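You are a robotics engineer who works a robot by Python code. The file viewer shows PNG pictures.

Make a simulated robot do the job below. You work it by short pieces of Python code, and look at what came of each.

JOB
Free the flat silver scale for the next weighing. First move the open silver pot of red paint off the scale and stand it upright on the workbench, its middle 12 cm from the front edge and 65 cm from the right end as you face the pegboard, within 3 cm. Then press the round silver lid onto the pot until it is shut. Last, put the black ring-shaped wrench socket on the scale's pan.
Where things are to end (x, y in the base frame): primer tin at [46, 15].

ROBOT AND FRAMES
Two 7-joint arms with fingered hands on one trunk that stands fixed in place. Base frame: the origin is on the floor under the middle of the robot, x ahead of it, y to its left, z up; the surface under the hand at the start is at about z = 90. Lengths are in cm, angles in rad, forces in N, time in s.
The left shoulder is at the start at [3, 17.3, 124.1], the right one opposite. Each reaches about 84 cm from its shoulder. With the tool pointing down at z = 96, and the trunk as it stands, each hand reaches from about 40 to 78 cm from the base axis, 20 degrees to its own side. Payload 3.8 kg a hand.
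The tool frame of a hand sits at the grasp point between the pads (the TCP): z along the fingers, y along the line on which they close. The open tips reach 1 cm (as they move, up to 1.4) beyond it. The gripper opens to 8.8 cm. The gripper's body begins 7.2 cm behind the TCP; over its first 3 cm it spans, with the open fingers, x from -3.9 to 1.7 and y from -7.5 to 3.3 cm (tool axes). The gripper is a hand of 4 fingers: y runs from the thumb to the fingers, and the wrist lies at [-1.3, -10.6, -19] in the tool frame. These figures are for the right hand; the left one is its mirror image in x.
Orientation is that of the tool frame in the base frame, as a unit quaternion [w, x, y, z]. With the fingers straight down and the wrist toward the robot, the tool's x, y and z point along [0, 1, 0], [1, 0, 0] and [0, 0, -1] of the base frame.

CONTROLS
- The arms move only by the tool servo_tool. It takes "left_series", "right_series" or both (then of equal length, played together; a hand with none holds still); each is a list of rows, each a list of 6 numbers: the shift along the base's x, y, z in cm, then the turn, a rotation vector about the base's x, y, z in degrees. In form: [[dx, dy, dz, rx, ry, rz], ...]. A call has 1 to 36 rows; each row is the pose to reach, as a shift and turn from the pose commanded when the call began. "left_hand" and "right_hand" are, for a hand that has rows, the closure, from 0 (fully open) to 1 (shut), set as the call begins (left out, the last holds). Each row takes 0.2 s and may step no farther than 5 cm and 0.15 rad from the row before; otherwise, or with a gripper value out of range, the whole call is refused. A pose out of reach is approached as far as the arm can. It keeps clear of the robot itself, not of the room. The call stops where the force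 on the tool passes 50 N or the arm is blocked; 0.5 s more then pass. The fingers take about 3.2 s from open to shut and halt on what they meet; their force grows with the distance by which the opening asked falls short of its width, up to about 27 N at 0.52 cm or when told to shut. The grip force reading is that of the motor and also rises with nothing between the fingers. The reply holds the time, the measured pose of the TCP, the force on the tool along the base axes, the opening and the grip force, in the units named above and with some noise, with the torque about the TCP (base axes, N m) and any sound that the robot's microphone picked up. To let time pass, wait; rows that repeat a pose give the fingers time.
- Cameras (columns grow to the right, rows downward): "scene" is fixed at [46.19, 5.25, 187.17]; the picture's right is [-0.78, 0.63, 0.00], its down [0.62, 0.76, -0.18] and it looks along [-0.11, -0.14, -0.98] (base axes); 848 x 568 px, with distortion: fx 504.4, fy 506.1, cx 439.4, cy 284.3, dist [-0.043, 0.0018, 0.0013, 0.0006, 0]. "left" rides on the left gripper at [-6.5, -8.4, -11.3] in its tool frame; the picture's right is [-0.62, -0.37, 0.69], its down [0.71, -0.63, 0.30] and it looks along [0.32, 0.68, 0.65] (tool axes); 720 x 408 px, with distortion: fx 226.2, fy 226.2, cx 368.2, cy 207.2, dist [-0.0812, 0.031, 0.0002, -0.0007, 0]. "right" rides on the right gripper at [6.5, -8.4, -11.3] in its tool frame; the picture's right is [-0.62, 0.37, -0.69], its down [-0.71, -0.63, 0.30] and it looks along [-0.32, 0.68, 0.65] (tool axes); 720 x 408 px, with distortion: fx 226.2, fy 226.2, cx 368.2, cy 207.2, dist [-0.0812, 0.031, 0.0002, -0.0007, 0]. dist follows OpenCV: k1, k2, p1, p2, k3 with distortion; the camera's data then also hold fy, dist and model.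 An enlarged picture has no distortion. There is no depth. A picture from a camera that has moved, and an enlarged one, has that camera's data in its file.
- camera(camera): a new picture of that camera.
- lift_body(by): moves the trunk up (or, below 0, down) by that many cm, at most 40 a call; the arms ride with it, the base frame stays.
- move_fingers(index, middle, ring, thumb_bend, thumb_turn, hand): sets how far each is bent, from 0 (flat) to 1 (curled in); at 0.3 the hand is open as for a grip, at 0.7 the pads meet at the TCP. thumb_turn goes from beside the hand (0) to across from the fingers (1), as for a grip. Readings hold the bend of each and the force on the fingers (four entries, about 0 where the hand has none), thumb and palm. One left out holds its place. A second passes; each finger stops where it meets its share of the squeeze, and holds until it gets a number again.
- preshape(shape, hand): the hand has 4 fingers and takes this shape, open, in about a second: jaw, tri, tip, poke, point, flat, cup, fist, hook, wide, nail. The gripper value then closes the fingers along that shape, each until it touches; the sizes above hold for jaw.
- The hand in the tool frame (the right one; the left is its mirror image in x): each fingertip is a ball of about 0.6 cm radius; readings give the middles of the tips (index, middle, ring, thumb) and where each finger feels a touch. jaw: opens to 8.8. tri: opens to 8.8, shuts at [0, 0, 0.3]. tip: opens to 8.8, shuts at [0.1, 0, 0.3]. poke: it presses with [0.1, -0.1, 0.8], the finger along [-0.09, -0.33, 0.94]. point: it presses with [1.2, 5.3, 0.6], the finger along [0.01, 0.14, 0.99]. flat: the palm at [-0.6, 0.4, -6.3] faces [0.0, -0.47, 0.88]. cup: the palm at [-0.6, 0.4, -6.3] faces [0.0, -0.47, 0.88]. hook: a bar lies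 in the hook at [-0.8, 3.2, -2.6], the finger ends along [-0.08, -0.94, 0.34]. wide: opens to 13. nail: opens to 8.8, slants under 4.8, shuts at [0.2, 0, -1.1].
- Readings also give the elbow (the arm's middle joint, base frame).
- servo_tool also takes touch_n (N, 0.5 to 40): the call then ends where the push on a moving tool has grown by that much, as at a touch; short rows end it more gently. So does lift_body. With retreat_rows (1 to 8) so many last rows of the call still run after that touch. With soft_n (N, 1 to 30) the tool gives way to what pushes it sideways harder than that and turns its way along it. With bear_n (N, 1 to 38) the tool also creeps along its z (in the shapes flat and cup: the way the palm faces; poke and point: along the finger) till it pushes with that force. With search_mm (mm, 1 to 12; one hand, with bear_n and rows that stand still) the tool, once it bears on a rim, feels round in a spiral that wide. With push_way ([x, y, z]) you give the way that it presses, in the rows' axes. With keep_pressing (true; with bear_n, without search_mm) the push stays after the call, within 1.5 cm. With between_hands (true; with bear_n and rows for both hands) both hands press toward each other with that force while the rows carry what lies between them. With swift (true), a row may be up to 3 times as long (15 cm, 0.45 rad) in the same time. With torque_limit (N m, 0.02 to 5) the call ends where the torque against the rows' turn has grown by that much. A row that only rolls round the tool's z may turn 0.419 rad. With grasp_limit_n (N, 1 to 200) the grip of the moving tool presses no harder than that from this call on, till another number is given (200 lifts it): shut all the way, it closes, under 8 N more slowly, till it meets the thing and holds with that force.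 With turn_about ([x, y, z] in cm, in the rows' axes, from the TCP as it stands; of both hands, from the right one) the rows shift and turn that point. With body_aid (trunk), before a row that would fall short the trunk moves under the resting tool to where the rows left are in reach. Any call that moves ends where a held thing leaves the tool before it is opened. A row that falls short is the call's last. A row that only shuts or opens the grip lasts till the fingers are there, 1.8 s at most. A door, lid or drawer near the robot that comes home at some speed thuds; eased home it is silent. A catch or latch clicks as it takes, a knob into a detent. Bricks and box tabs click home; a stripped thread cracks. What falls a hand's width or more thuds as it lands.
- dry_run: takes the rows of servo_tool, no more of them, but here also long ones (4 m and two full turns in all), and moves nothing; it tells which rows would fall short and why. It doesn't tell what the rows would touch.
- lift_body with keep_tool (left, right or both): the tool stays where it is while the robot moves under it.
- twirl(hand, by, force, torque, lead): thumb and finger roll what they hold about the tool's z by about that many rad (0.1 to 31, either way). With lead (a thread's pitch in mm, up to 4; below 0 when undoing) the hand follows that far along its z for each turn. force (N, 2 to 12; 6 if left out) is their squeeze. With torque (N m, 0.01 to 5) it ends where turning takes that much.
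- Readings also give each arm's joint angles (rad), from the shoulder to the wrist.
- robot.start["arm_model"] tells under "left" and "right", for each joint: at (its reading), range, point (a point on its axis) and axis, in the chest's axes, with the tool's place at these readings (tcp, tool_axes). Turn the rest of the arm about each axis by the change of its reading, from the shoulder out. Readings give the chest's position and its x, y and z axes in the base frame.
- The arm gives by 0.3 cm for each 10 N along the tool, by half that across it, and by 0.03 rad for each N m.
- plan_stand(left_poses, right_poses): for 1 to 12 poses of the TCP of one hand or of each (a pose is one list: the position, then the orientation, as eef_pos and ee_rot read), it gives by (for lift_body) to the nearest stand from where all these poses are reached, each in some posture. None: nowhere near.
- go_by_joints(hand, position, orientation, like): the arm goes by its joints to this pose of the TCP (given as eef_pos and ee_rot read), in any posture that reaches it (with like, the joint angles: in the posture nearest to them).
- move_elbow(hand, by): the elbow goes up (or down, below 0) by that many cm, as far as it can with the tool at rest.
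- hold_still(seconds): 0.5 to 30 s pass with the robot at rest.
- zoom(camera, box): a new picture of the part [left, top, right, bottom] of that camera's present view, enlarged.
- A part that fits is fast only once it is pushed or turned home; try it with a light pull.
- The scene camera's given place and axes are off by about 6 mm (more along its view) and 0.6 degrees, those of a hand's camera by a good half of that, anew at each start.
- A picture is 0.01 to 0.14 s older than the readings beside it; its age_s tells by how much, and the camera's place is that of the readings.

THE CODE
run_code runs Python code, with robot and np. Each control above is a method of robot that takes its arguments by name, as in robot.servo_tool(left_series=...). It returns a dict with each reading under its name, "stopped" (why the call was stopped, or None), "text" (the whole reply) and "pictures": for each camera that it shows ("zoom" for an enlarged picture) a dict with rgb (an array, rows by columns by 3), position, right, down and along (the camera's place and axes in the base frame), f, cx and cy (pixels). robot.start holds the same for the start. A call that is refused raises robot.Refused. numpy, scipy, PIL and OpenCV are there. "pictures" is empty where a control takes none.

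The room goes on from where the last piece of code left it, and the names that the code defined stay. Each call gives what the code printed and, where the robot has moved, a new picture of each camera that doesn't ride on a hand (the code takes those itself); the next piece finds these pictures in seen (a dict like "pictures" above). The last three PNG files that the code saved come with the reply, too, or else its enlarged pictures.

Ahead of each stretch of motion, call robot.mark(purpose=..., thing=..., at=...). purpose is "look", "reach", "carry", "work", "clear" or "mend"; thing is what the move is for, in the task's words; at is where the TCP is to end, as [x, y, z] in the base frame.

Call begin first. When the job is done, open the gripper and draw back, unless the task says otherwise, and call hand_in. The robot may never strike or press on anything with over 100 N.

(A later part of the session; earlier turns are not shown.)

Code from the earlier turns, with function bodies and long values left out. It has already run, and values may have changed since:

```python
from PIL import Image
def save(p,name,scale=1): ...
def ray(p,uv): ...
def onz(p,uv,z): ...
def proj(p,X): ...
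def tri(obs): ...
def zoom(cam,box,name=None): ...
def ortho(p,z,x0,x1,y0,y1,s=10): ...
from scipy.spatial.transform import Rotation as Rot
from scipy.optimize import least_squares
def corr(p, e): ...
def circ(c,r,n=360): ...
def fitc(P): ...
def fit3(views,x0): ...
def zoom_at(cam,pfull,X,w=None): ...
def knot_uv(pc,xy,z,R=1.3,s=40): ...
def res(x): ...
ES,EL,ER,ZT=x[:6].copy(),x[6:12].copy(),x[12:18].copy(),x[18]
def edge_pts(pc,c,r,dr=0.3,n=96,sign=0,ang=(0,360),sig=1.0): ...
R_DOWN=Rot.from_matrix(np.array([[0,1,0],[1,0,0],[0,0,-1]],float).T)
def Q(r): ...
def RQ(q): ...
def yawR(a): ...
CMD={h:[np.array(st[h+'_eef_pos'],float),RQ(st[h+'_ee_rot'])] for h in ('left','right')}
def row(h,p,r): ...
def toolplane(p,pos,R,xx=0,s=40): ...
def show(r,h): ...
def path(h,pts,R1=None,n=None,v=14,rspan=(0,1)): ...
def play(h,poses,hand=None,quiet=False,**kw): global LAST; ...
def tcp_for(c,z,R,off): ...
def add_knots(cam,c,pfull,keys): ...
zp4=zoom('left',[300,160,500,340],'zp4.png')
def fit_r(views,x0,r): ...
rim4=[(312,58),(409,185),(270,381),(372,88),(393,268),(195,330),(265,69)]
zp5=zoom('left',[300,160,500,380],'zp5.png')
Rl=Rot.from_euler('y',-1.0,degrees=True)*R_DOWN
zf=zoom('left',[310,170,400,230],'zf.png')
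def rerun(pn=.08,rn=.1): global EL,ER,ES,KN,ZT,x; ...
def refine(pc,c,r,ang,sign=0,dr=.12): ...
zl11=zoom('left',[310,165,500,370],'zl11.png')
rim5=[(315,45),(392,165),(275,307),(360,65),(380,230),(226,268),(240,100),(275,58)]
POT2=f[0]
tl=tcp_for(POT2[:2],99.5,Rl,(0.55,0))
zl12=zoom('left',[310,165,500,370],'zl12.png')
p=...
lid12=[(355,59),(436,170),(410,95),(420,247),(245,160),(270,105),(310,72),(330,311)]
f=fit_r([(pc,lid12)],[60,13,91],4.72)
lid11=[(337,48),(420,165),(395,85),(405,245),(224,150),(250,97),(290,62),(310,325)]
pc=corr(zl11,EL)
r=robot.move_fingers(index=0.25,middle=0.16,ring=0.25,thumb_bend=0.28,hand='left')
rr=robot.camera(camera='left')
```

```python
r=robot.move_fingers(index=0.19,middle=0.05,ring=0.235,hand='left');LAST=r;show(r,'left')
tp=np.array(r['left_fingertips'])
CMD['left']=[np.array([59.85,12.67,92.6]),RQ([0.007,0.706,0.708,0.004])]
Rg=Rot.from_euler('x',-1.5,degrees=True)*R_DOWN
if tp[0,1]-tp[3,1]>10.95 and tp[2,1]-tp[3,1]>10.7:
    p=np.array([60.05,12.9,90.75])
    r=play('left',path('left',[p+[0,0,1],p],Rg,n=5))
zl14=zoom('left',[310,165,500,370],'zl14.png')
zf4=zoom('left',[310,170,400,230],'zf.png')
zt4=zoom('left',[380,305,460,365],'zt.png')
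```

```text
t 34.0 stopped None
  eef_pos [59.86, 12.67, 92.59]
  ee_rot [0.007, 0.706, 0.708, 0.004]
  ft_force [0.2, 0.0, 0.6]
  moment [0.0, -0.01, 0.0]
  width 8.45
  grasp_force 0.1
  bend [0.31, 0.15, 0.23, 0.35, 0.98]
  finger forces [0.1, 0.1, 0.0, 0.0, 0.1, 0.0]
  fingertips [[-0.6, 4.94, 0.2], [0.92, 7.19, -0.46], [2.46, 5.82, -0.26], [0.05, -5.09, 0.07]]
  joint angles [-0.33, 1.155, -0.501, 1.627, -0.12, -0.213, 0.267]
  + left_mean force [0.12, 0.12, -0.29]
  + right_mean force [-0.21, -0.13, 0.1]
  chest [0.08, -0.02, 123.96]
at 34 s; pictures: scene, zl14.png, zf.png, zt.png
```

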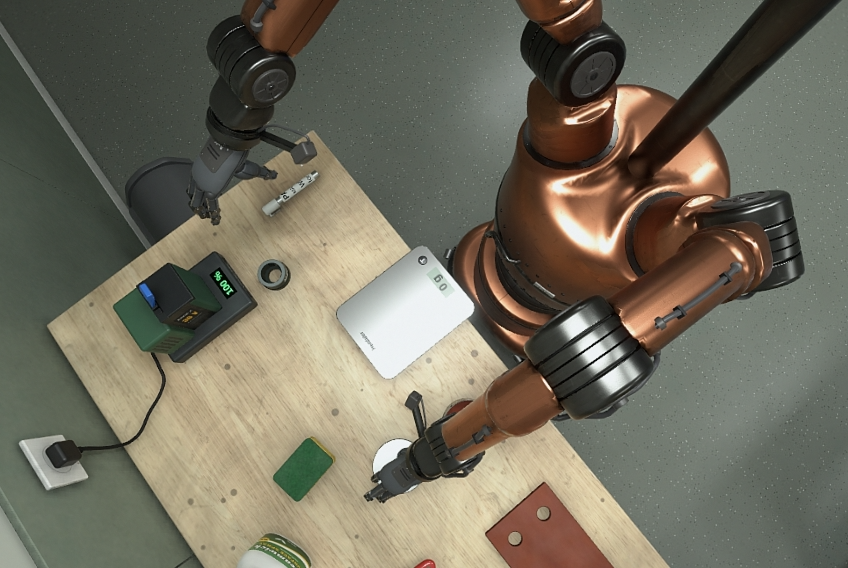

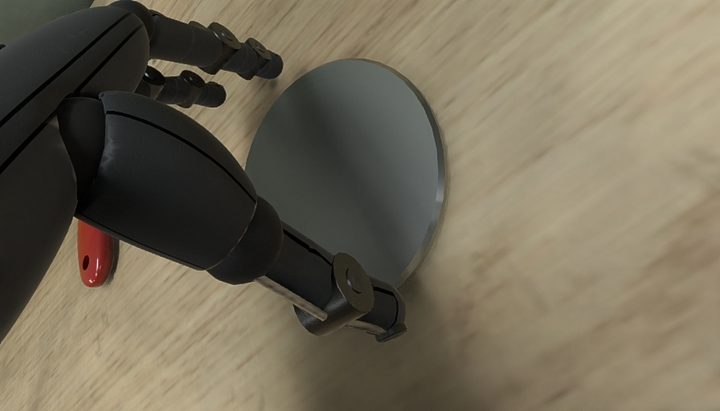

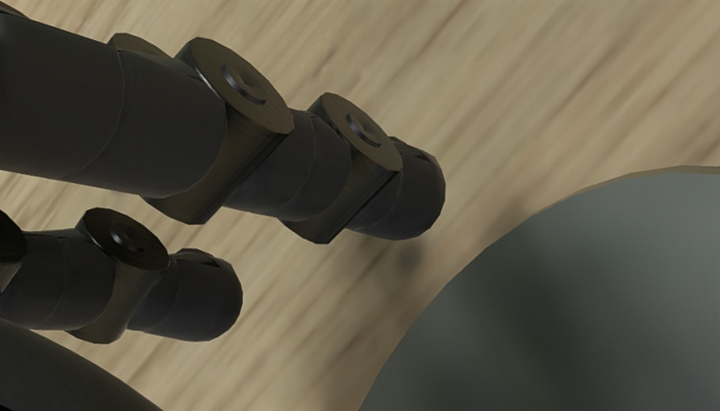

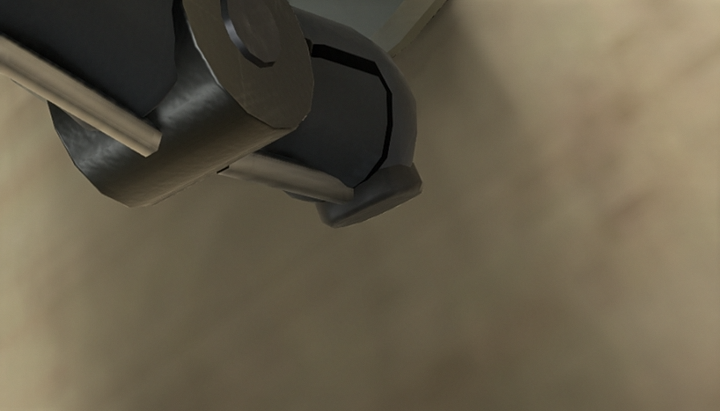

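```python
p=np.array([60.05,12.9,91.7])
r=play('left',path('left',[p],Rg,n=3),grasp_limit_n=8)
r=robot.move_fingers(index=0.21,thumb_bend=0.25,hand='left');LAST=r;show(r,'left')
```

```text
t 35.1 stopped None
  eef_pos [60.01, 12.96, 91.6]
  ee_rot [0.01, 0.707, 0.708, -0.009]
  ft_force [0.0, -0.5, 0.6]
  moment [0.02, -0.01, -0.02]
  width 8.78
  grasp_force 0.1
  bend [0.27, 0.11, 0.23, 0.34, 0.99]
  finger forces [0.0, 0.1, 0.0, 0.1, 0.0, 0.0]
  fingertips [[-0.58, 5.22, 0.1], [0.96, 7.76, -0.71], [2.46, 5.82, -0.26], [-0.03, -4.94, 0.08]]
  joint angles [-0.278, 1.164, -0.459, 1.593, -0.147, -0.194, 0.265]
  + left joints allow a turn about the tool's z of [1.745, -1.745]
  chest [0.08, -0.03, 123.96]
t 36.4 stopped None
  eef_pos [60.01, 12.95, 91.62]
  ee_rot [0.01, 0.707, 0.708, -0.009]
  ft_force [-0.3, 0.2, 0.0]
  moment [0.0, -0.01, -0.02]
  width 8.98
  grasp_force 0.1
  bend [0.27, 0.09, 0.23, 0.21, 0.98]
  finger forces [0.0, 0.0, 0.0, 0.0, 0.0, 0.0]
  fingertips [[-0.58, 5.22, 0.1], [0.87, 7.94, -0.85], [2.46, 5.82, -0.26], [0.07, -5.19, 0.13]]
  joint angles [-0.278, 1.162, -0.459, 1.595, -0.147, -0.194, 0.265]
  + left_mean force [-0.05, 0.06, 0.05]
  + right_mean force [-0.06, 0.02, -0.19]
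  chest [0.08, -0.02, 123.96]
at 36 s; pictures: scene
```

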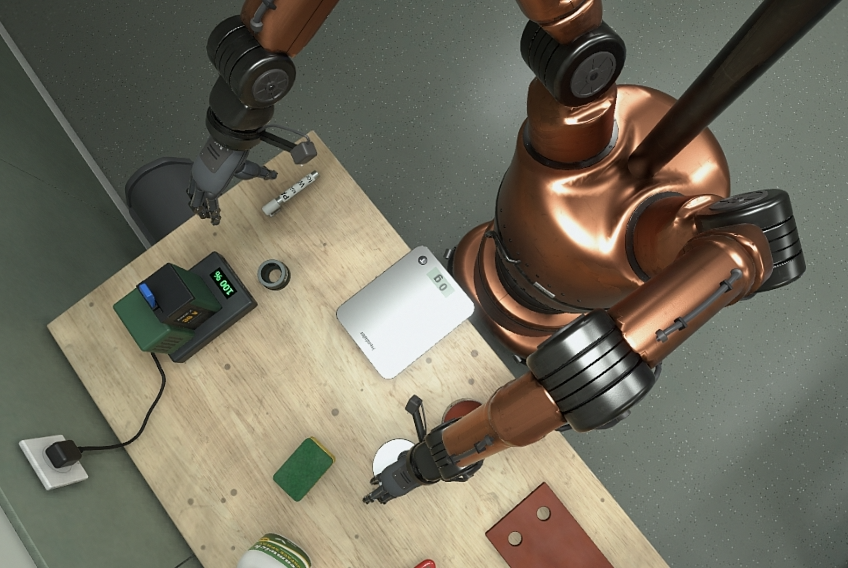

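```python
Rg=Rot.from_euler('x',5.5,degrees=True)*Rot.from_euler('y',-0.5,degrees=True)*R_DOWN
p=np.array([60.5,13.25,91.5])
robot.mark(purpose='mend',thing='round silver lid',at=[60.5,13.25,90.6])
r=play('left',path('left',[p],Rg,n=4),hand=0.21,grasp_limit_n=200)
zl15=zoom('left',[310,165,500,370],'zl15.png')
pc=corr(zl15,EL);f=refine(pc,[60.43,13.4,90.55],4.72,(190,400),dr=.14);print(f[:2])
def tipsW(r,h='left'): return RQ(r[h+'_ee_rot']).apply(np.array(r[h+'_fingertips']))+np.array(r[h+'_eef_pos'])
T=tipsW(r);print(T,np.linalg.norm(T[:,:2]-f[0][:2],axis=1))
```

```text
t 37.7 stopped None
  eef_pos [60.49, 13.18, 91.48]
  ee_rot [-0.031, 0.707, 0.706, 0.035]
  ft_force [0.1, 0.0, 0.3]
  moment [0.0, 0.01, 0.0]
  width 9.67
  grasp_force 0.1
  bend [0.26, 0.25, 0.24, 0.07, 0.98]
  finger forces [0.0, 0.0, 0.0, 0.1, 0.0, 0.0]
  fingertips [[-0.45, 5.34, 0.13], [0.88, 5.68, -0.14], [2.31, 5.8, -0.42], [0.03, -5.82, -0.25]]
  joint angles [-0.412, 1.243, -0.609, 1.571, -0.058, -0.166, 0.269]
  + left joints allow a turn about the tool's z of [1.745, -1.745]
  chest [0.07, -0.01, 123.96]
(array([60.48, 13.28, 90.57]), 0.041035058226022846)
[[65.83 12.74 91.34]
 [66.17 14.03 91.73]
 [66.29 15.43 92.15]
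 [54.67 13.2  91.7 ]] [5.37 5.74 6.19 5.82]
at 38 s; pictures: scene, zl15.png
```

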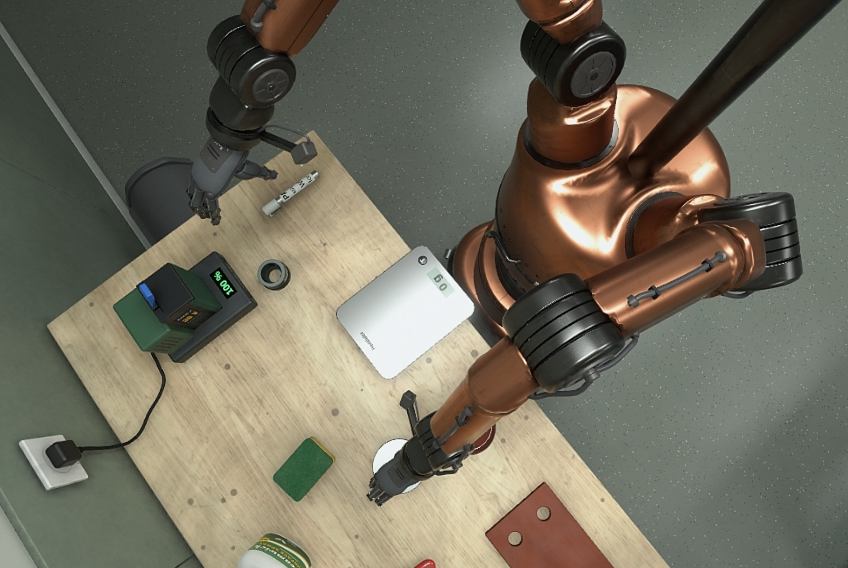

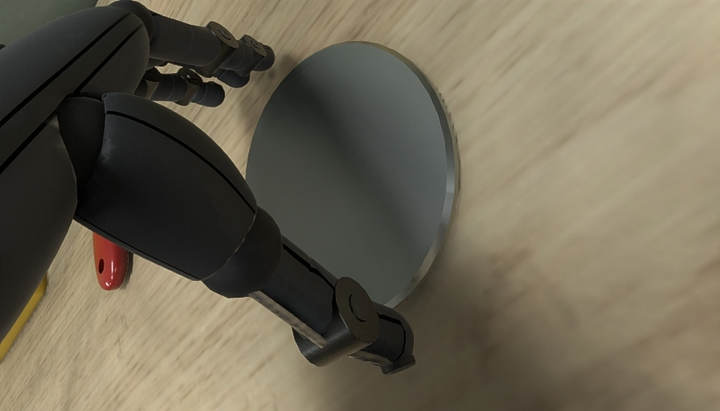

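```python
print(robot.dry_run(left_series=[[0,0,0,0,0,0]])['text'])
zf5=zoom('left',[310,170,400,230])
zg=zoom('left',[285,160,375,225])
zS=zoom('scene',[350,455,430,515])
G=lambda z:(255*(z['rgb']/255.)**.6).astype(np.uint8)
Image.fromarray(np.vstack([G(zf),G(zf5)])).save('a.png');Image.fromarray(G(zg)).save('b.png');Image.fromarray(G(zS)).save('c.png')
```

```text
every row is in reach
left fingertips at the last pose, as now bent (base frame): [[65.9, 12.8, 91.6], [66.2, 14.2, 91.8], [66.3, 15.5, 92.2], [54.7, 13.3, 91.7]]
at 40 s; pictures: scene, a.png, b.png, c.png
```

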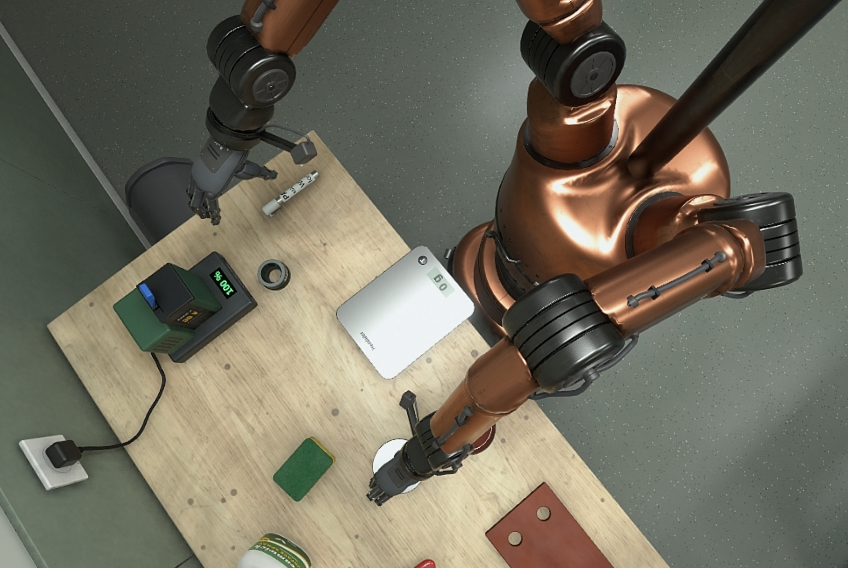

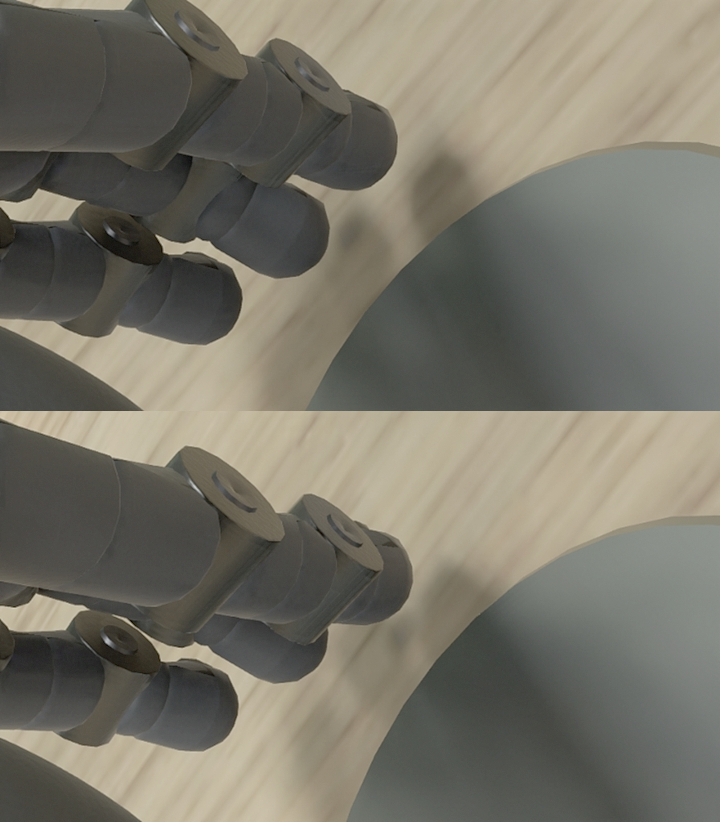

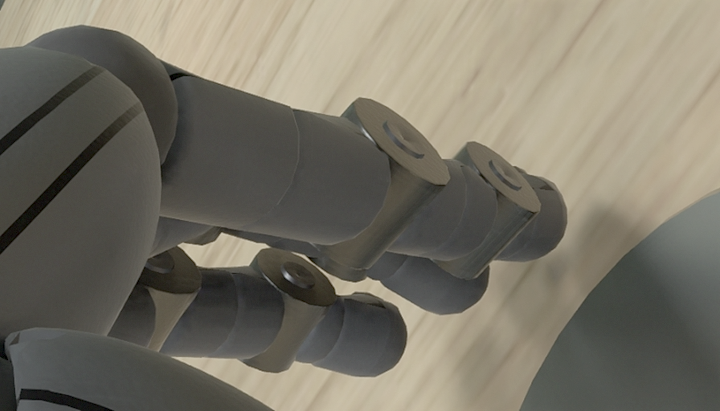

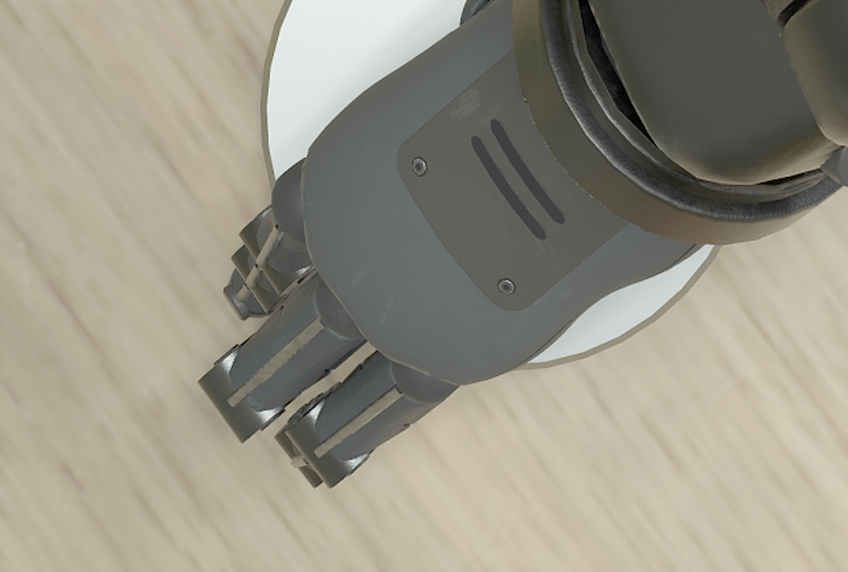

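```python
p=np.array([60.62,13.25,90.62])
r=play('left',path('left',[p],n=3)+[(p,Rg)]);print(tipsW(r))
if np.max(r['left_finger forces'])<5:
    r=play('left',[(p,Rg)]*2,hand=0.31,grasp_limit_n=4);print(tipsW(r))
zl16=zoom('left',[310,165,500,370],'zl16.png')
zf6=zoom('left',[310,170,400,230]);Image.fromarray(G(zf6)).save('a.png')
```

```text
t 43.1 stopped None
  eef_pos [60.71, 13.34, 90.58]
  ee_rot [-0.031, 0.707, 0.706, 0.035]
  ft_force [1.1, 0.2, -1.0]
  moment [0.03, -0.01, -0.01]
  width 9.67
  grasp_force 0.1
  bend [0.26, 0.25, 0.24, 0.07, 0.98]
  finger forces [0.0, 0.0, 0.1, 0.0, 0.0, 0.1]
  fingertips [[-0.51, 5.38, -0.05], [0.88, 5.68, -0.14], [2.31, 5.8, -0.42], [0.03, -5.82, -0.25]]
  joint angles [-0.4, 1.269, -0.606, 1.546, -0.056, -0.171, 0.269]
  + left joints allow a turn about the tool's z of [1.745, -1.745]
  chest [0.07, -0.02, 123.96]
[[66.09 12.82 90.61]
 [66.39 14.19 90.83]
 [66.51 15.59 91.25]
 [54.89 13.36 90.8 ]]
t 44.2 stopped None
  eef_pos [60.66, 13.45, 90.78]
  ee_rot [-0.03, 0.707, 0.706, 0.036]
  ft_force [0.6, -0.3, 2.7]
  moment [0.01, -0.04, 0.03]
  width 9.17
  grasp_force 4.3
  bend [0.29, 0.29, 0.34, 0.36, 0.97]
  finger forces [4.5, 0.6, 0.0, 0.1, 4.5, 0.0]
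  fingertips [[-0.46, 5.1, 0.18], [0.9, 5.3, 0.18], [2.32, 4.59, 0.08], [-0.05, -5.3, -0.03]]
  joint angles [-0.4, 1.267, -0.606, 1.548, -0.056, -0.173, 0.269]
  + left_mean force [0.32, -0.25, 1.46]
  + left_touch [[-0.51, 4.74, 0.23], [0.65, 5.46, 0.78], None, [0.1, -4.94, 0.25]]
  + right_mean force [0.02, 0.02, 0.15]
  + left joints allow a turn about the tool's z of [1.745, -1.745]
  chest [0.06, -0.03, 123.96]
[[65.76 13.   90.6 ]
 [65.96 14.35 90.73]
 [65.25 15.76 90.96]
 [55.36 13.41 90.76]]
at 44 s; pictures: scene, zl16.png, a.png
```

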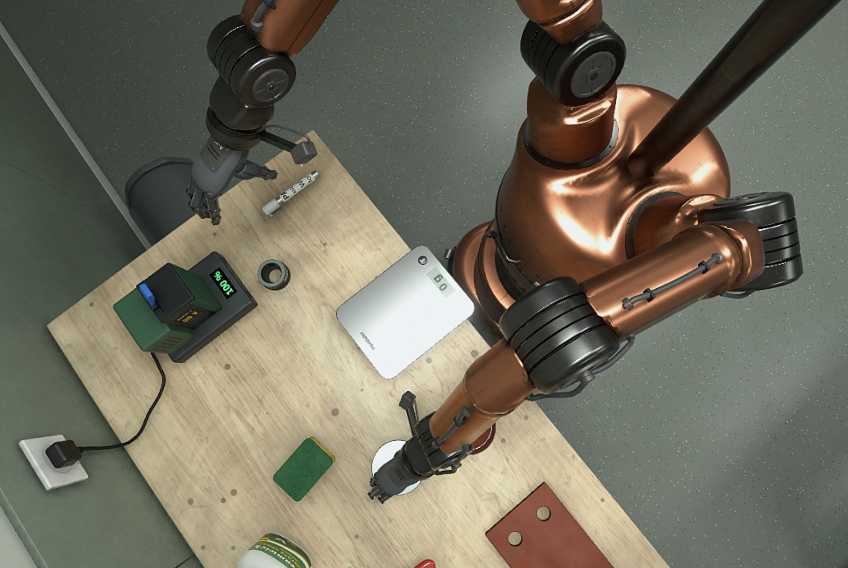

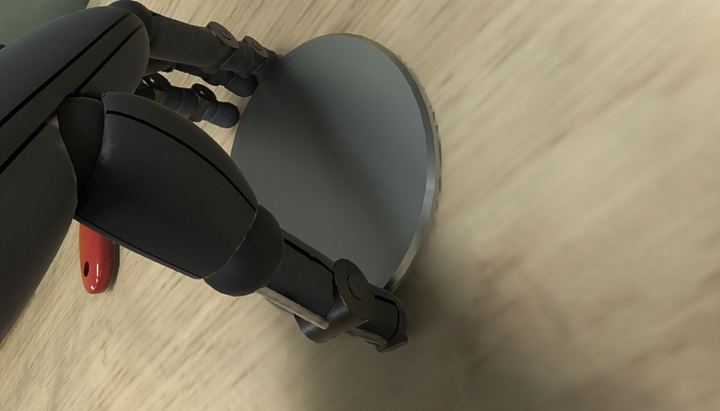

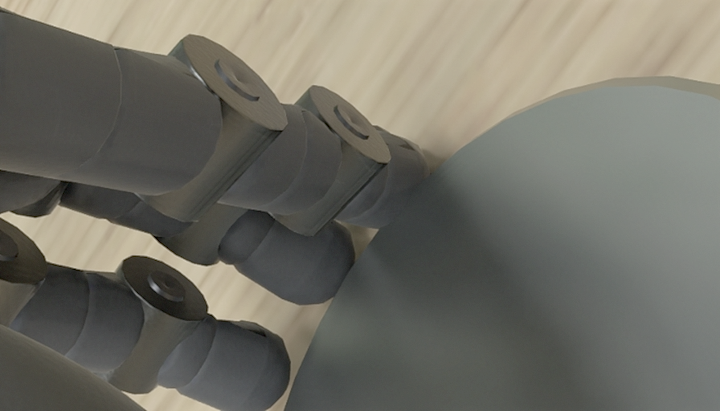

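```python
Rg=Rot.from_euler('x',5.5,degrees=True)*Rot.from_euler('y',-1.3,degrees=True)*R_DOWN
p=np.array([60.62,13.3,90.0])
r=play('left',path('left',[p],Rg,n=3));print(tipsW(r))
def touchW(r,h='left'): return [None if t is None else (RQ(r[h+'_ee_rot']).apply(t)+np.array(r[h+'_eef_pos'])).round(2).tolist() for t in r.get(h+'_touch',[])]
print(touchW(r))
zl17=zoom('left',[310,165,500,370],'zl17.png')
zf7=zoom('left',[310,170,400,230]);zt7=zoom('left',[380,305,460,365]);Image.fromarray(np.vstack([G(zf7),G(zt7)])).save('a.png')
```

```text
t 45.0 stopped None
  eef_pos [60.63, 13.38, 90.63]
  ee_rot [-0.026, 0.706, 0.707, 0.041]
  ft_force [-2.2, -0.3, 10.6]
  moment [0.01, 0.13, 0.02]
  width 9.16
  grasp_force 3.9
  bend [0.29, 0.29, 0.34, 0.35, 0.97]
  finger forces [4.1, 2.3, 0.3, 0.0, 9.4, 0.0]
  fingertips [[-0.46, 5.1, 0.18], [0.9, 5.3, 0.18], [2.32, 4.59, 0.08], [-0.05, -5.3, -0.03]]
  joint angles [-0.405, 1.276, -0.613, 1.553, -0.047, -0.194, 0.271]
  + left_touch [[-0.45, 4.69, 0.25], [0.6, 5.49, 0.86], None, [-0.04, -5.07, 0.22]]
  + left joints allow a turn about the tool's z of [1.745, -1.745]
  chest [-0.06, -0.12, 124.07]
[[65.73 12.94 90.52]
 [65.93 14.3  90.65]
 [65.22 15.7  90.87]
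 [55.33 13.33 90.54]]
[[65.33, 12.96, 90.44], [66.14, 14.06, 89.95], None, [55.57, 13.36, 90.3]]
at 45 s; pictures: scene, zl17.png, a.png
```

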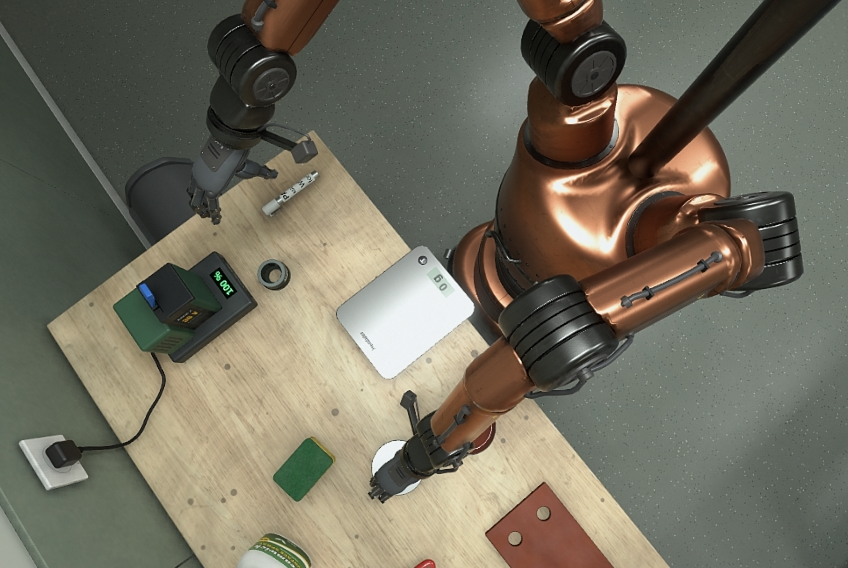

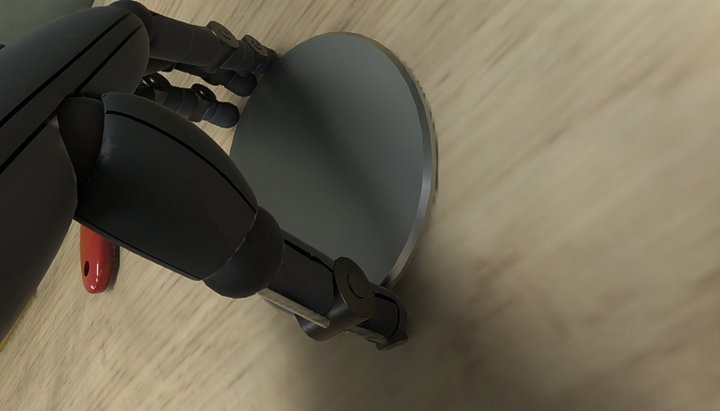

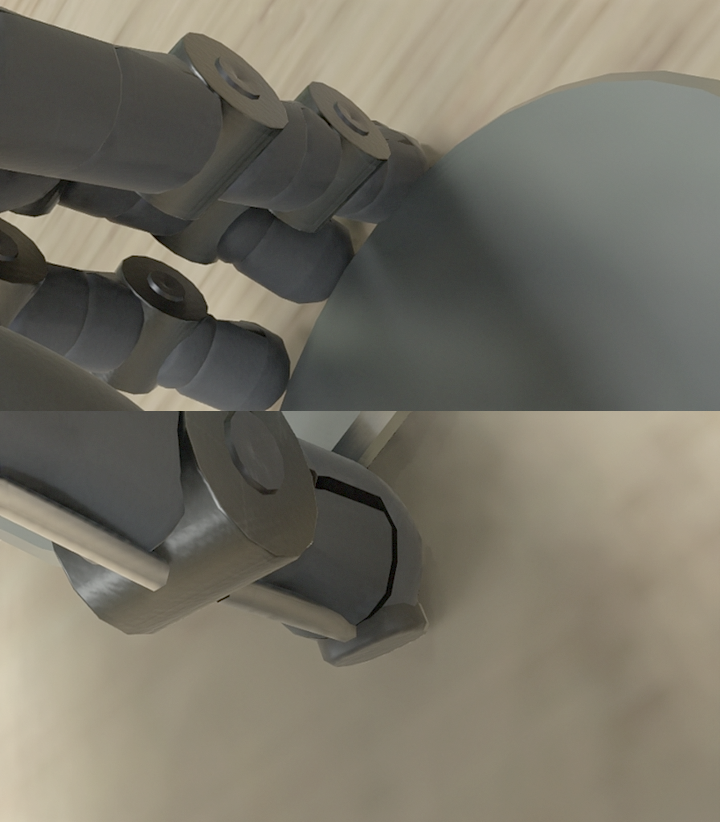

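```python
r=robot.move_fingers(ring=0.27,hand='left');LAST=r;show(r,'left');print(tipsW(r),touchW(r))
zf8=zoom('left',[310,170,400,230]);zt8=zoom('left',[380,305,460,365]);Image.fromarray(np.vstack([G(zf8),G(zt8)])).save('a.png')
```

```text
t 46.0 stopped None
  eef_pos [60.75, 13.29, 90.51]
  ee_rot [-0.025, 0.705, 0.707, 0.042]
  ft_force [0.2, -0.9, 10.1]
  moment [0.0, 0.02, 0.05]
  width 9.08
  grasp_force 5.7
  bend [0.29, 0.29, 0.31, 0.25, 0.97]
  finger forces [2.0, 3.6, 0.0, 0.0, 5.6, 0.0]
  fingertips [[-0.55, 5.08, 0.09], [0.91, 5.25, 0.11], [2.32, 5.01, -0.04], [0.04, -5.32, 0.02]]
  joint angles [-0.405, 1.278, -0.614, 1.553, -0.045, -0.195, 0.272]
  + left_mean force [-0.8, -0.37, 10.11]
  + left_touch [[-0.46, 4.85, 0.25], [0.58, 5.43, 0.81], None, [0.11, -5.21, 0.29]]
  + right_mean force [0.03, -0.11, -0.2]
  chest [-0.04, -0.13, 124.06]
[[65.83 12.76 90.49]
 [66.   14.22 90.61]
 [65.75 15.6  90.89]
 [55.43 13.32 90.37]] [[65.61, 12.86, 90.33], [66.2, 13.95, 89.89], None, [55.55, 13.42, 90.11]]
at 46 s; pictures: scene, a.png
```

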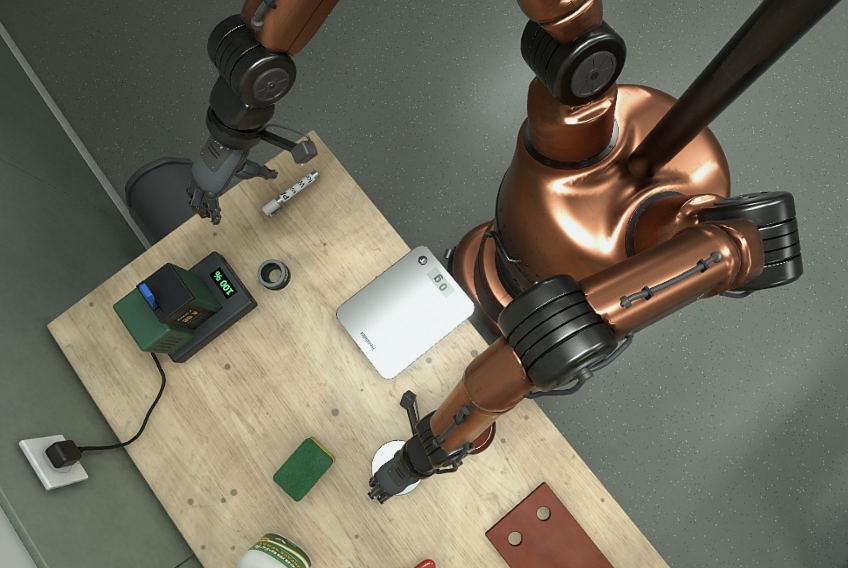

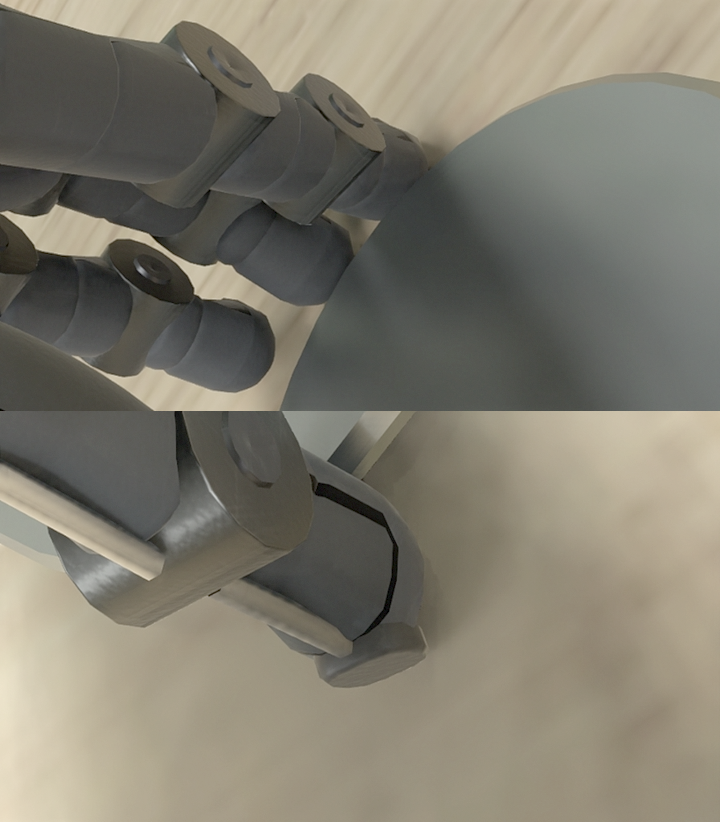

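```python
r=robot.move_fingers(index=0.34,thumb_bend=0.33,hand='left');LAST=r;show(r,'left');print(tipsW(r),touchW(r))
zf8=zoom('left',[310,170,400,230]);zt8=zoom('left',[380,305,460,365]);Image.fromarray(np.vstack([G(zf8),G(zt8)])).save('a.png')
```

```text
t 46.9 stopped None
  eef_pos [60.78, 13.29, 90.48]
  ee_rot [-0.024, 0.707, 0.705, 0.043]
  ft_force [0.2, -0.5, 9.1]
  moment [0.02, 0.07, 0.08]
  width 9.17
  grasp_force 5.5
  bend [0.3, 0.29, 0.29, 0.24, 0.97]
  finger forces [0.9, 3.9, 0.0, 0.0, 5.6, 0.1]
  fingertips [[-0.72, 5.22, 0.12], [0.91, 5.25, 0.11], [2.45, 5.21, -0.08], [0.11, -5.58, -0.14]]
  joint angles [-0.403, 1.278, -0.613, 1.553, -0.049, -0.204, 0.271]
  + left_mean force [-0.39, -0.58, 9.61]
  + left_touch [[-0.5, 4.84, 0.22], [0.61, 5.37, 0.8], None, [0.0, -5.46, 0.29]]
  + right_mean force [-0.15, 0.12, -0.16]
  chest [-0.04, -0.13, 124.06]
[[66.   12.56 90.43]
 [66.03 14.18 90.6 ]
 [65.99 15.7  90.93]
 [55.2  13.41 90.48]] [[65.62, 12.79, 90.34], [66.17, 13.95, 89.89], None, [55.33, 13.34, 90.05]]
at 47 s; pictures: scene, a.png
```

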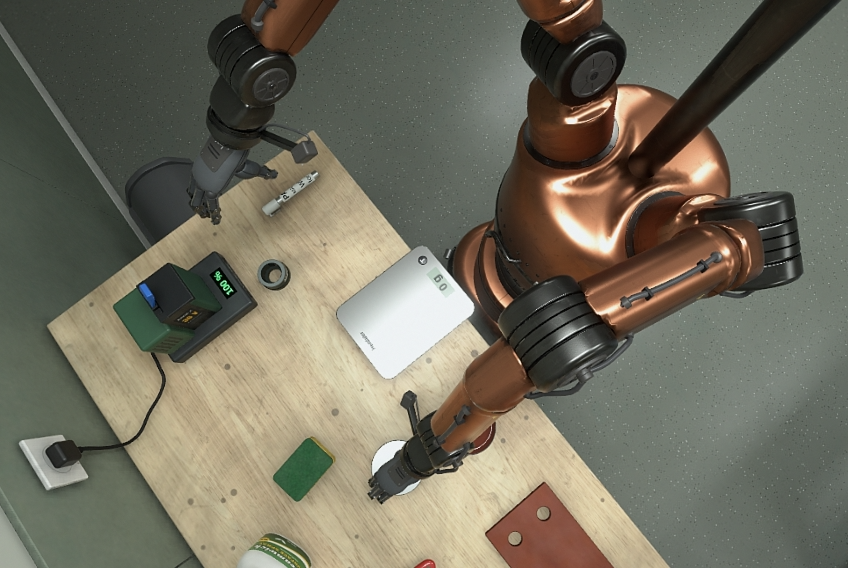

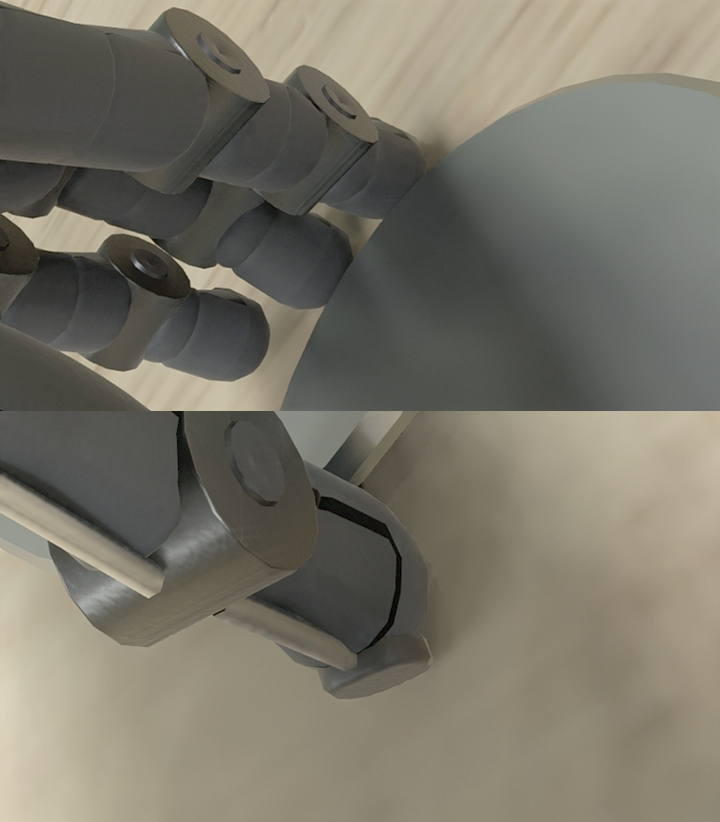

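```python
p=CMD['left'][0].copy()
r=play('left',[(p,Rg)]*4,grasp_limit_n=9);print(tipsW(r),touchW(r))
zf8=zoom('left',[310,170,400,230]);zt8=zoom('left',[380,305,460,365]);Image.fromarray(np.vstack([G(zf8),G(zt8)])).save('a.png')
```

```text
t 47.8 stopped None
  eef_pos [60.78, 13.29, 90.48]
  ee_rot [-0.024, 0.707, 0.705, 0.043]
  ft_force [0.8, -1.2, 9.6]
  moment [0.0, 0.03, 0.08]
  width 9.17
  grasp_force 5.4
  bend [0.3, 0.29, 0.27, 0.22, 0.97]
  finger forces [0.8, 4.0, 0.1, 0.0, 5.6, 0.0]
  fingertips [[-0.72, 5.22, 0.12], [0.91, 5.25, 0.11], [2.41, 5.41, -0.13], [0.12, -5.55, 0.0]]
  joint angles [-0.403, 1.278, -0.613, 1.553, -0.049, -0.204, 0.271]
  + left_mean force [-0.32, -0.44, 9.36]
  + left_touch [[-0.56, 4.85, 0.25], [0.48, 5.38, 0.75], None, [0.01, -5.39, 0.3]]
  + right_mean force [0.02, -0.04, -0.25]
  + left joints allow a turn about the tool's z of [1.745, -1.745]
  chest [-0.04, -0.13, 124.06]
[[66.   12.56 90.43]
 [66.03 14.18 90.6 ]
 [66.19 15.65 90.98]
 [55.23 13.43 90.34]] [[65.63, 12.74, 90.31], [66.18, 13.82, 89.92], None, [55.4, 13.35, 90.04]]
at 48 s; pictures: scene, a.png
```

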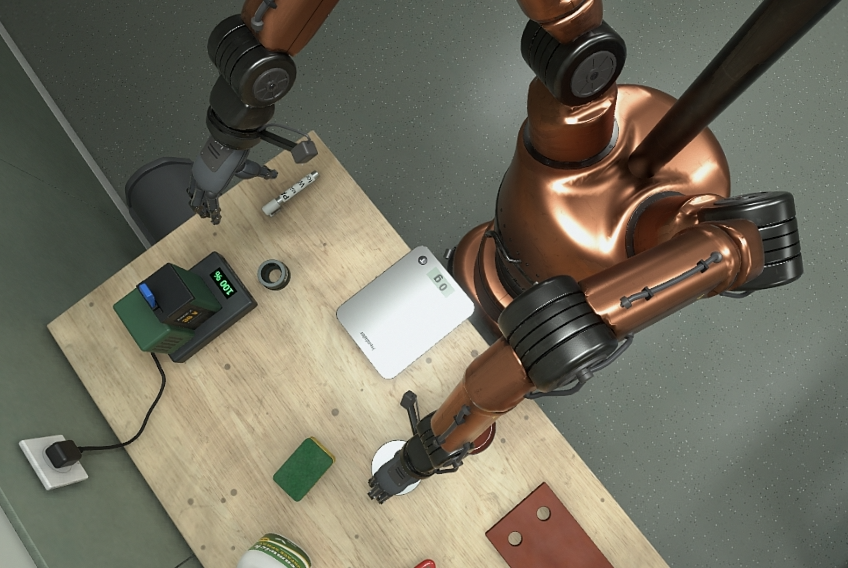

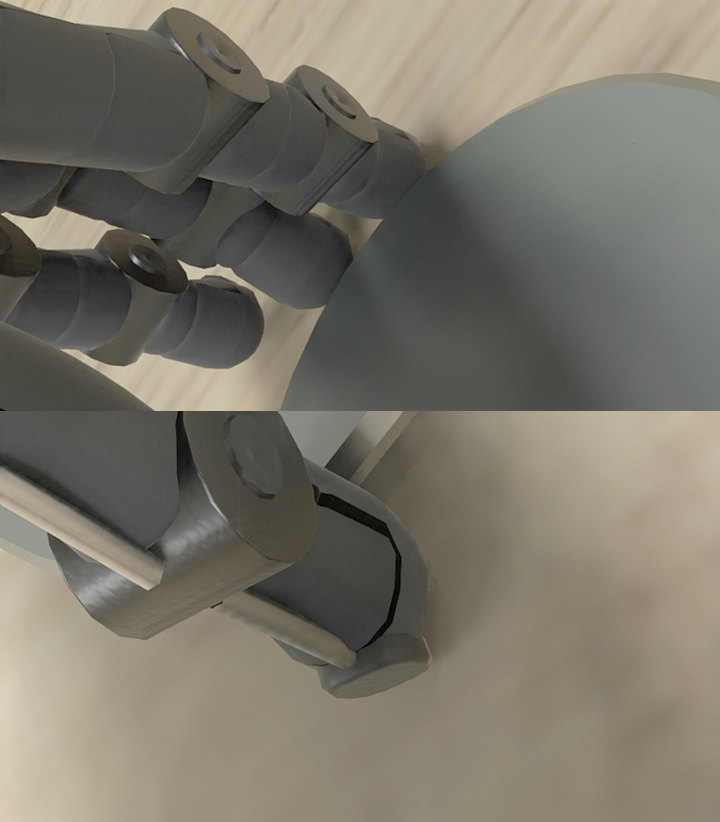

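```python
r=robot.move_fingers(index=0.36,middle=0.32,thumb_bend=0.33,hand='left');LAST=r;show(r,'left');print(tipsW(r),touchW(r))
zf8=zoom('left',[310,170,400,230]);zt8=zoom('left',[380,305,460,365]);Image.fromarray(np.vstack([G(zf8),G(zt8)])).save('a.png')
```

```text
t 48.7 stopped None
  eef_pos [60.77, 13.28, 90.55]
  ee_rot [-0.022, 0.708, 0.705, 0.046]
  ft_force [-1.0, -0.1, 9.9]
  moment [0.05, -0.07, 0.0]
  width 8.96
  grasp_force 7.9
  bend [0.31, 0.29, 0.27, 0.22, 0.97]
  finger forces [3.3, 6.3, 0.0, 0.0, 7.1, 0.0]
  fingertips [[-0.57, 5.1, 0.09], [1.03, 5.1, 0.27], [2.41, 5.41, -0.13], [0.06, -5.34, 0.01]]
  joint angles [-0.405, 1.276, -0.614, 1.557, -0.049, -0.211, 0.269]
  + left_mean force [-0.85, -0.49, 10.24]
  + left_touch [[-0.4, 4.7, 0.17], [0.62, 5.45, 0.73], None, [0.05, -5.02, 0.29]]
  + right_mean force [-0.09, -0.09, -0.14]
  chest [-0.07, -0.13, 124.06]
[[65.87 12.69 90.58]
 [65.88 14.3  90.55]
 [66.18 15.63 91.09]
 [55.43 13.37 90.37]] [[65.47, 12.87, 90.5], [66.24, 13.94, 90.07], None, [55.76, 13.39, 90.1]]
at 49 s; pictures: scene, a.png
```

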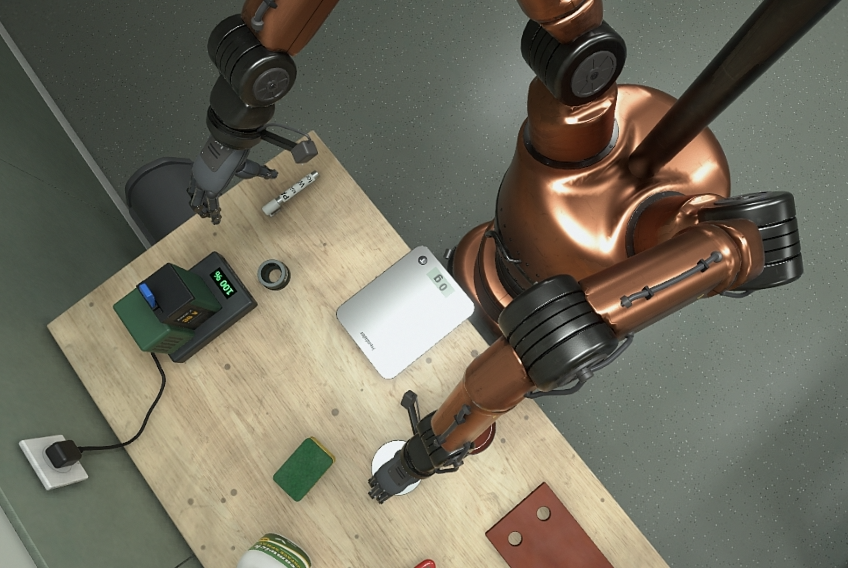

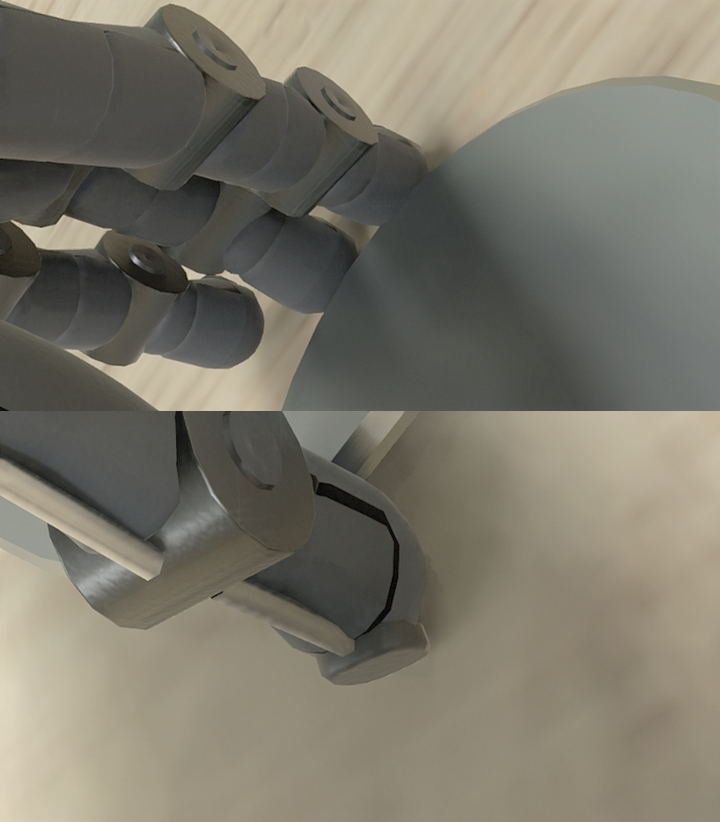

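```python
robot.mark(purpose='carry',thing='round silver lid',at=[46.1,15.2,98.0])
p=CMD['left'][0].copy()
r=play('left',[(p+[0,0,d],Rg) for d in (0.2,0.4,0.6,0.85,1.15,1.5)]);print(tipsW(r),touchW(r))
zl18=zoom('left',[310,165,500,370],'zl18.png')
zf8=zoom('left',[310,170,400,230]);zt8=zoom('left',[380,305,460,365]);Image.fromarray(np.vstack([G(zf8),G(zt8)])).save('a.png')
```

```text
t 50.4 stopped None
  eef_pos [60.62, 13.43, 91.41]
  ee_rot [-0.024, 0.708, 0.704, 0.042]
  ft_force [-0.1, 0.0, -0.6]
  moment [-0.02, 0.02, -0.03]
  width 8.94
  grasp_force 3.6
  bend [0.31, 0.29, 0.27, 0.23, 0.97]
  finger forces [3.7, 0.6, 0.0, 0.0, 4.2, 0.0]
  fingertips [[-0.57, 5.1, 0.09], [0.85, 5.24, 0.43], [2.41, 5.41, -0.13], [-0.06, -5.3, 0.03]]
  joint angles [-0.41, 1.246, -0.611, 1.576, -0.058, -0.195, 0.264]
  + left_touch [[-0.42, 4.66, 0.02], [0.87, 4.56, 0.38], None, [-0.04, -4.75, 0.14]]
  + left joints allow a turn about the tool's z of [1.745, -1.745]
  chest [-0.07, -0.01, 124.17]
[[65.72 12.84 91.4 ]
 [65.87 14.28 91.19]
 [66.04 15.78 91.9 ]
 [55.32 13.41 91.24]] [[65.28, 12.98, 91.47], [65.19, 14.3, 91.23], None, [55.88, 13.44, 91.15]]
at 50 s; pictures: scene, zl18.png, a.png
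```

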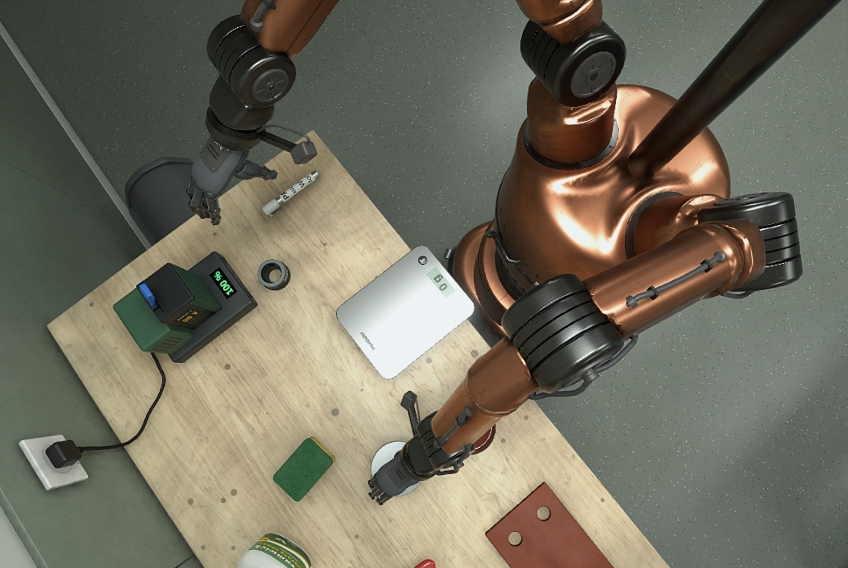

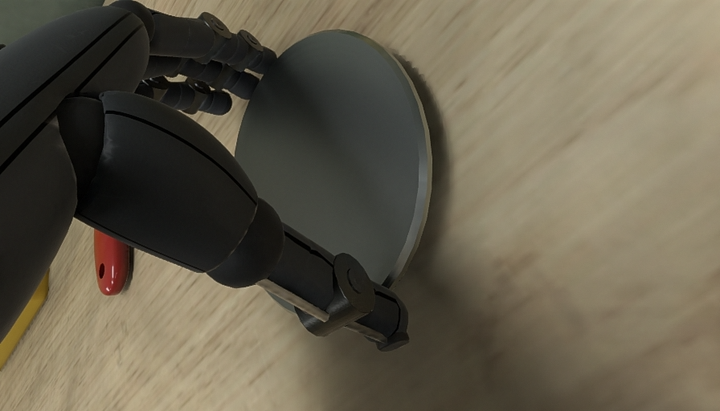

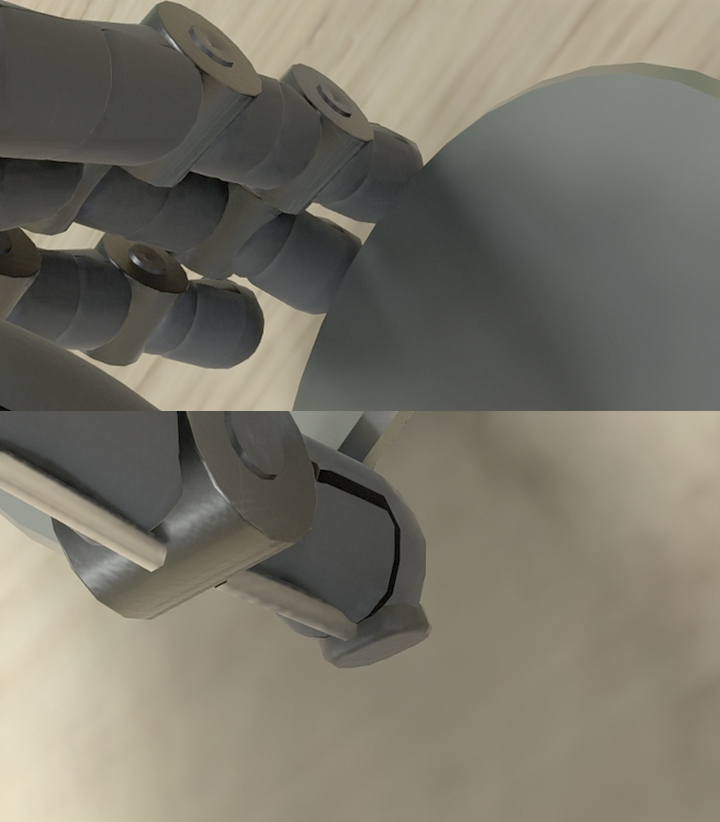

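```python
def fit5(pc,pts,c,r,n0=(0,0),w=None):
    def f(x):
        n=np.array([x[3],x[4],1.]);n/=np.linalg.norm(n);o=[]
        for p_,uv in ([(pc,u) for u in pts] if pc is not None else pts):
            a,d=ray(p_,uv);X=a+d*((x[:3]-a)@n)/(d@n);o.append(np.linalg.norm(X-x[:3])-r)
        return o
    s=least_squares(f,[*c,*n0],loss='soft_l1',f_scale=.02);return s.x,float(np.median(np.abs(s.fun)))
lid18=[(335,31),(418,170),(395,75),(404,235),(384,284),(234,150),(250,92),(290,48),(290,307),(410,115)]
print(fit5(corr(zl18,EL),lid18,[60.6,13.4,91.4],4.72))
p=CMD['left'][0].copy();tl=np.array([46.1,15.2,99.9])
ps=path('left',[p+[0,0,5],[p[0]-.5,p[1],101.3],[tl[0]+3,tl[1],101.0],tl],Rg,n=15)
r=play('left',ps);print(tipsW(r),touchW(r))
zl19=zoom('left',[310,165,530,370],'zl19.png')
zS2=zoom('scene',[425,385,515,455],'zS2.png')
```

```text
(array([60.63, 13.48, 91.35, -0.04,  0.1 ]), 0.021579484691404804)
t 51.4 stopped stopped in row 4 (left hand): the held thing left the tool; the commanded pose is now the measured one
  eef_pos [60.45, 13.26, 94.85]
  ee_rot [-0.025, 0.709, 0.704, 0.042]
  ft_force [0.1, 0.4, 0.2]
  moment [0.04, -0.01, 0.01]
  width 7.66
  grasp_force 0.0
  bend [0.35, 0.29, 0.27, 0.34, 0.97]
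  finger forces [0.0, 0.0, 0.0, 0.0, 0.0, 0.0]
  fingertips [[-0.58, 4.58, 0.2], [0.89, 5.1, 0.37], [2.41, 5.41, -0.13], [-0.09, -4.57, 0.33]]
  joint angles [-0.443, 1.162, -0.62, 1.621, -0.068, -0.155, 0.251]
  + left joints allow a turn about the tool's z of [1.745, -1.745]
  + stopped in row 4 (left hand) the held thing left the tool; the commanded pose is now the measured one
  chest [-0.11, -0.02, 124.17]
[[65.03 12.66 94.7 ]
 [65.56 14.14 94.69]
 [65.87 15.6  95.34]
 [55.89 13.24 94.4 ]] []
at 51 s; pictures: scene, zl19.png, zS2.png
```

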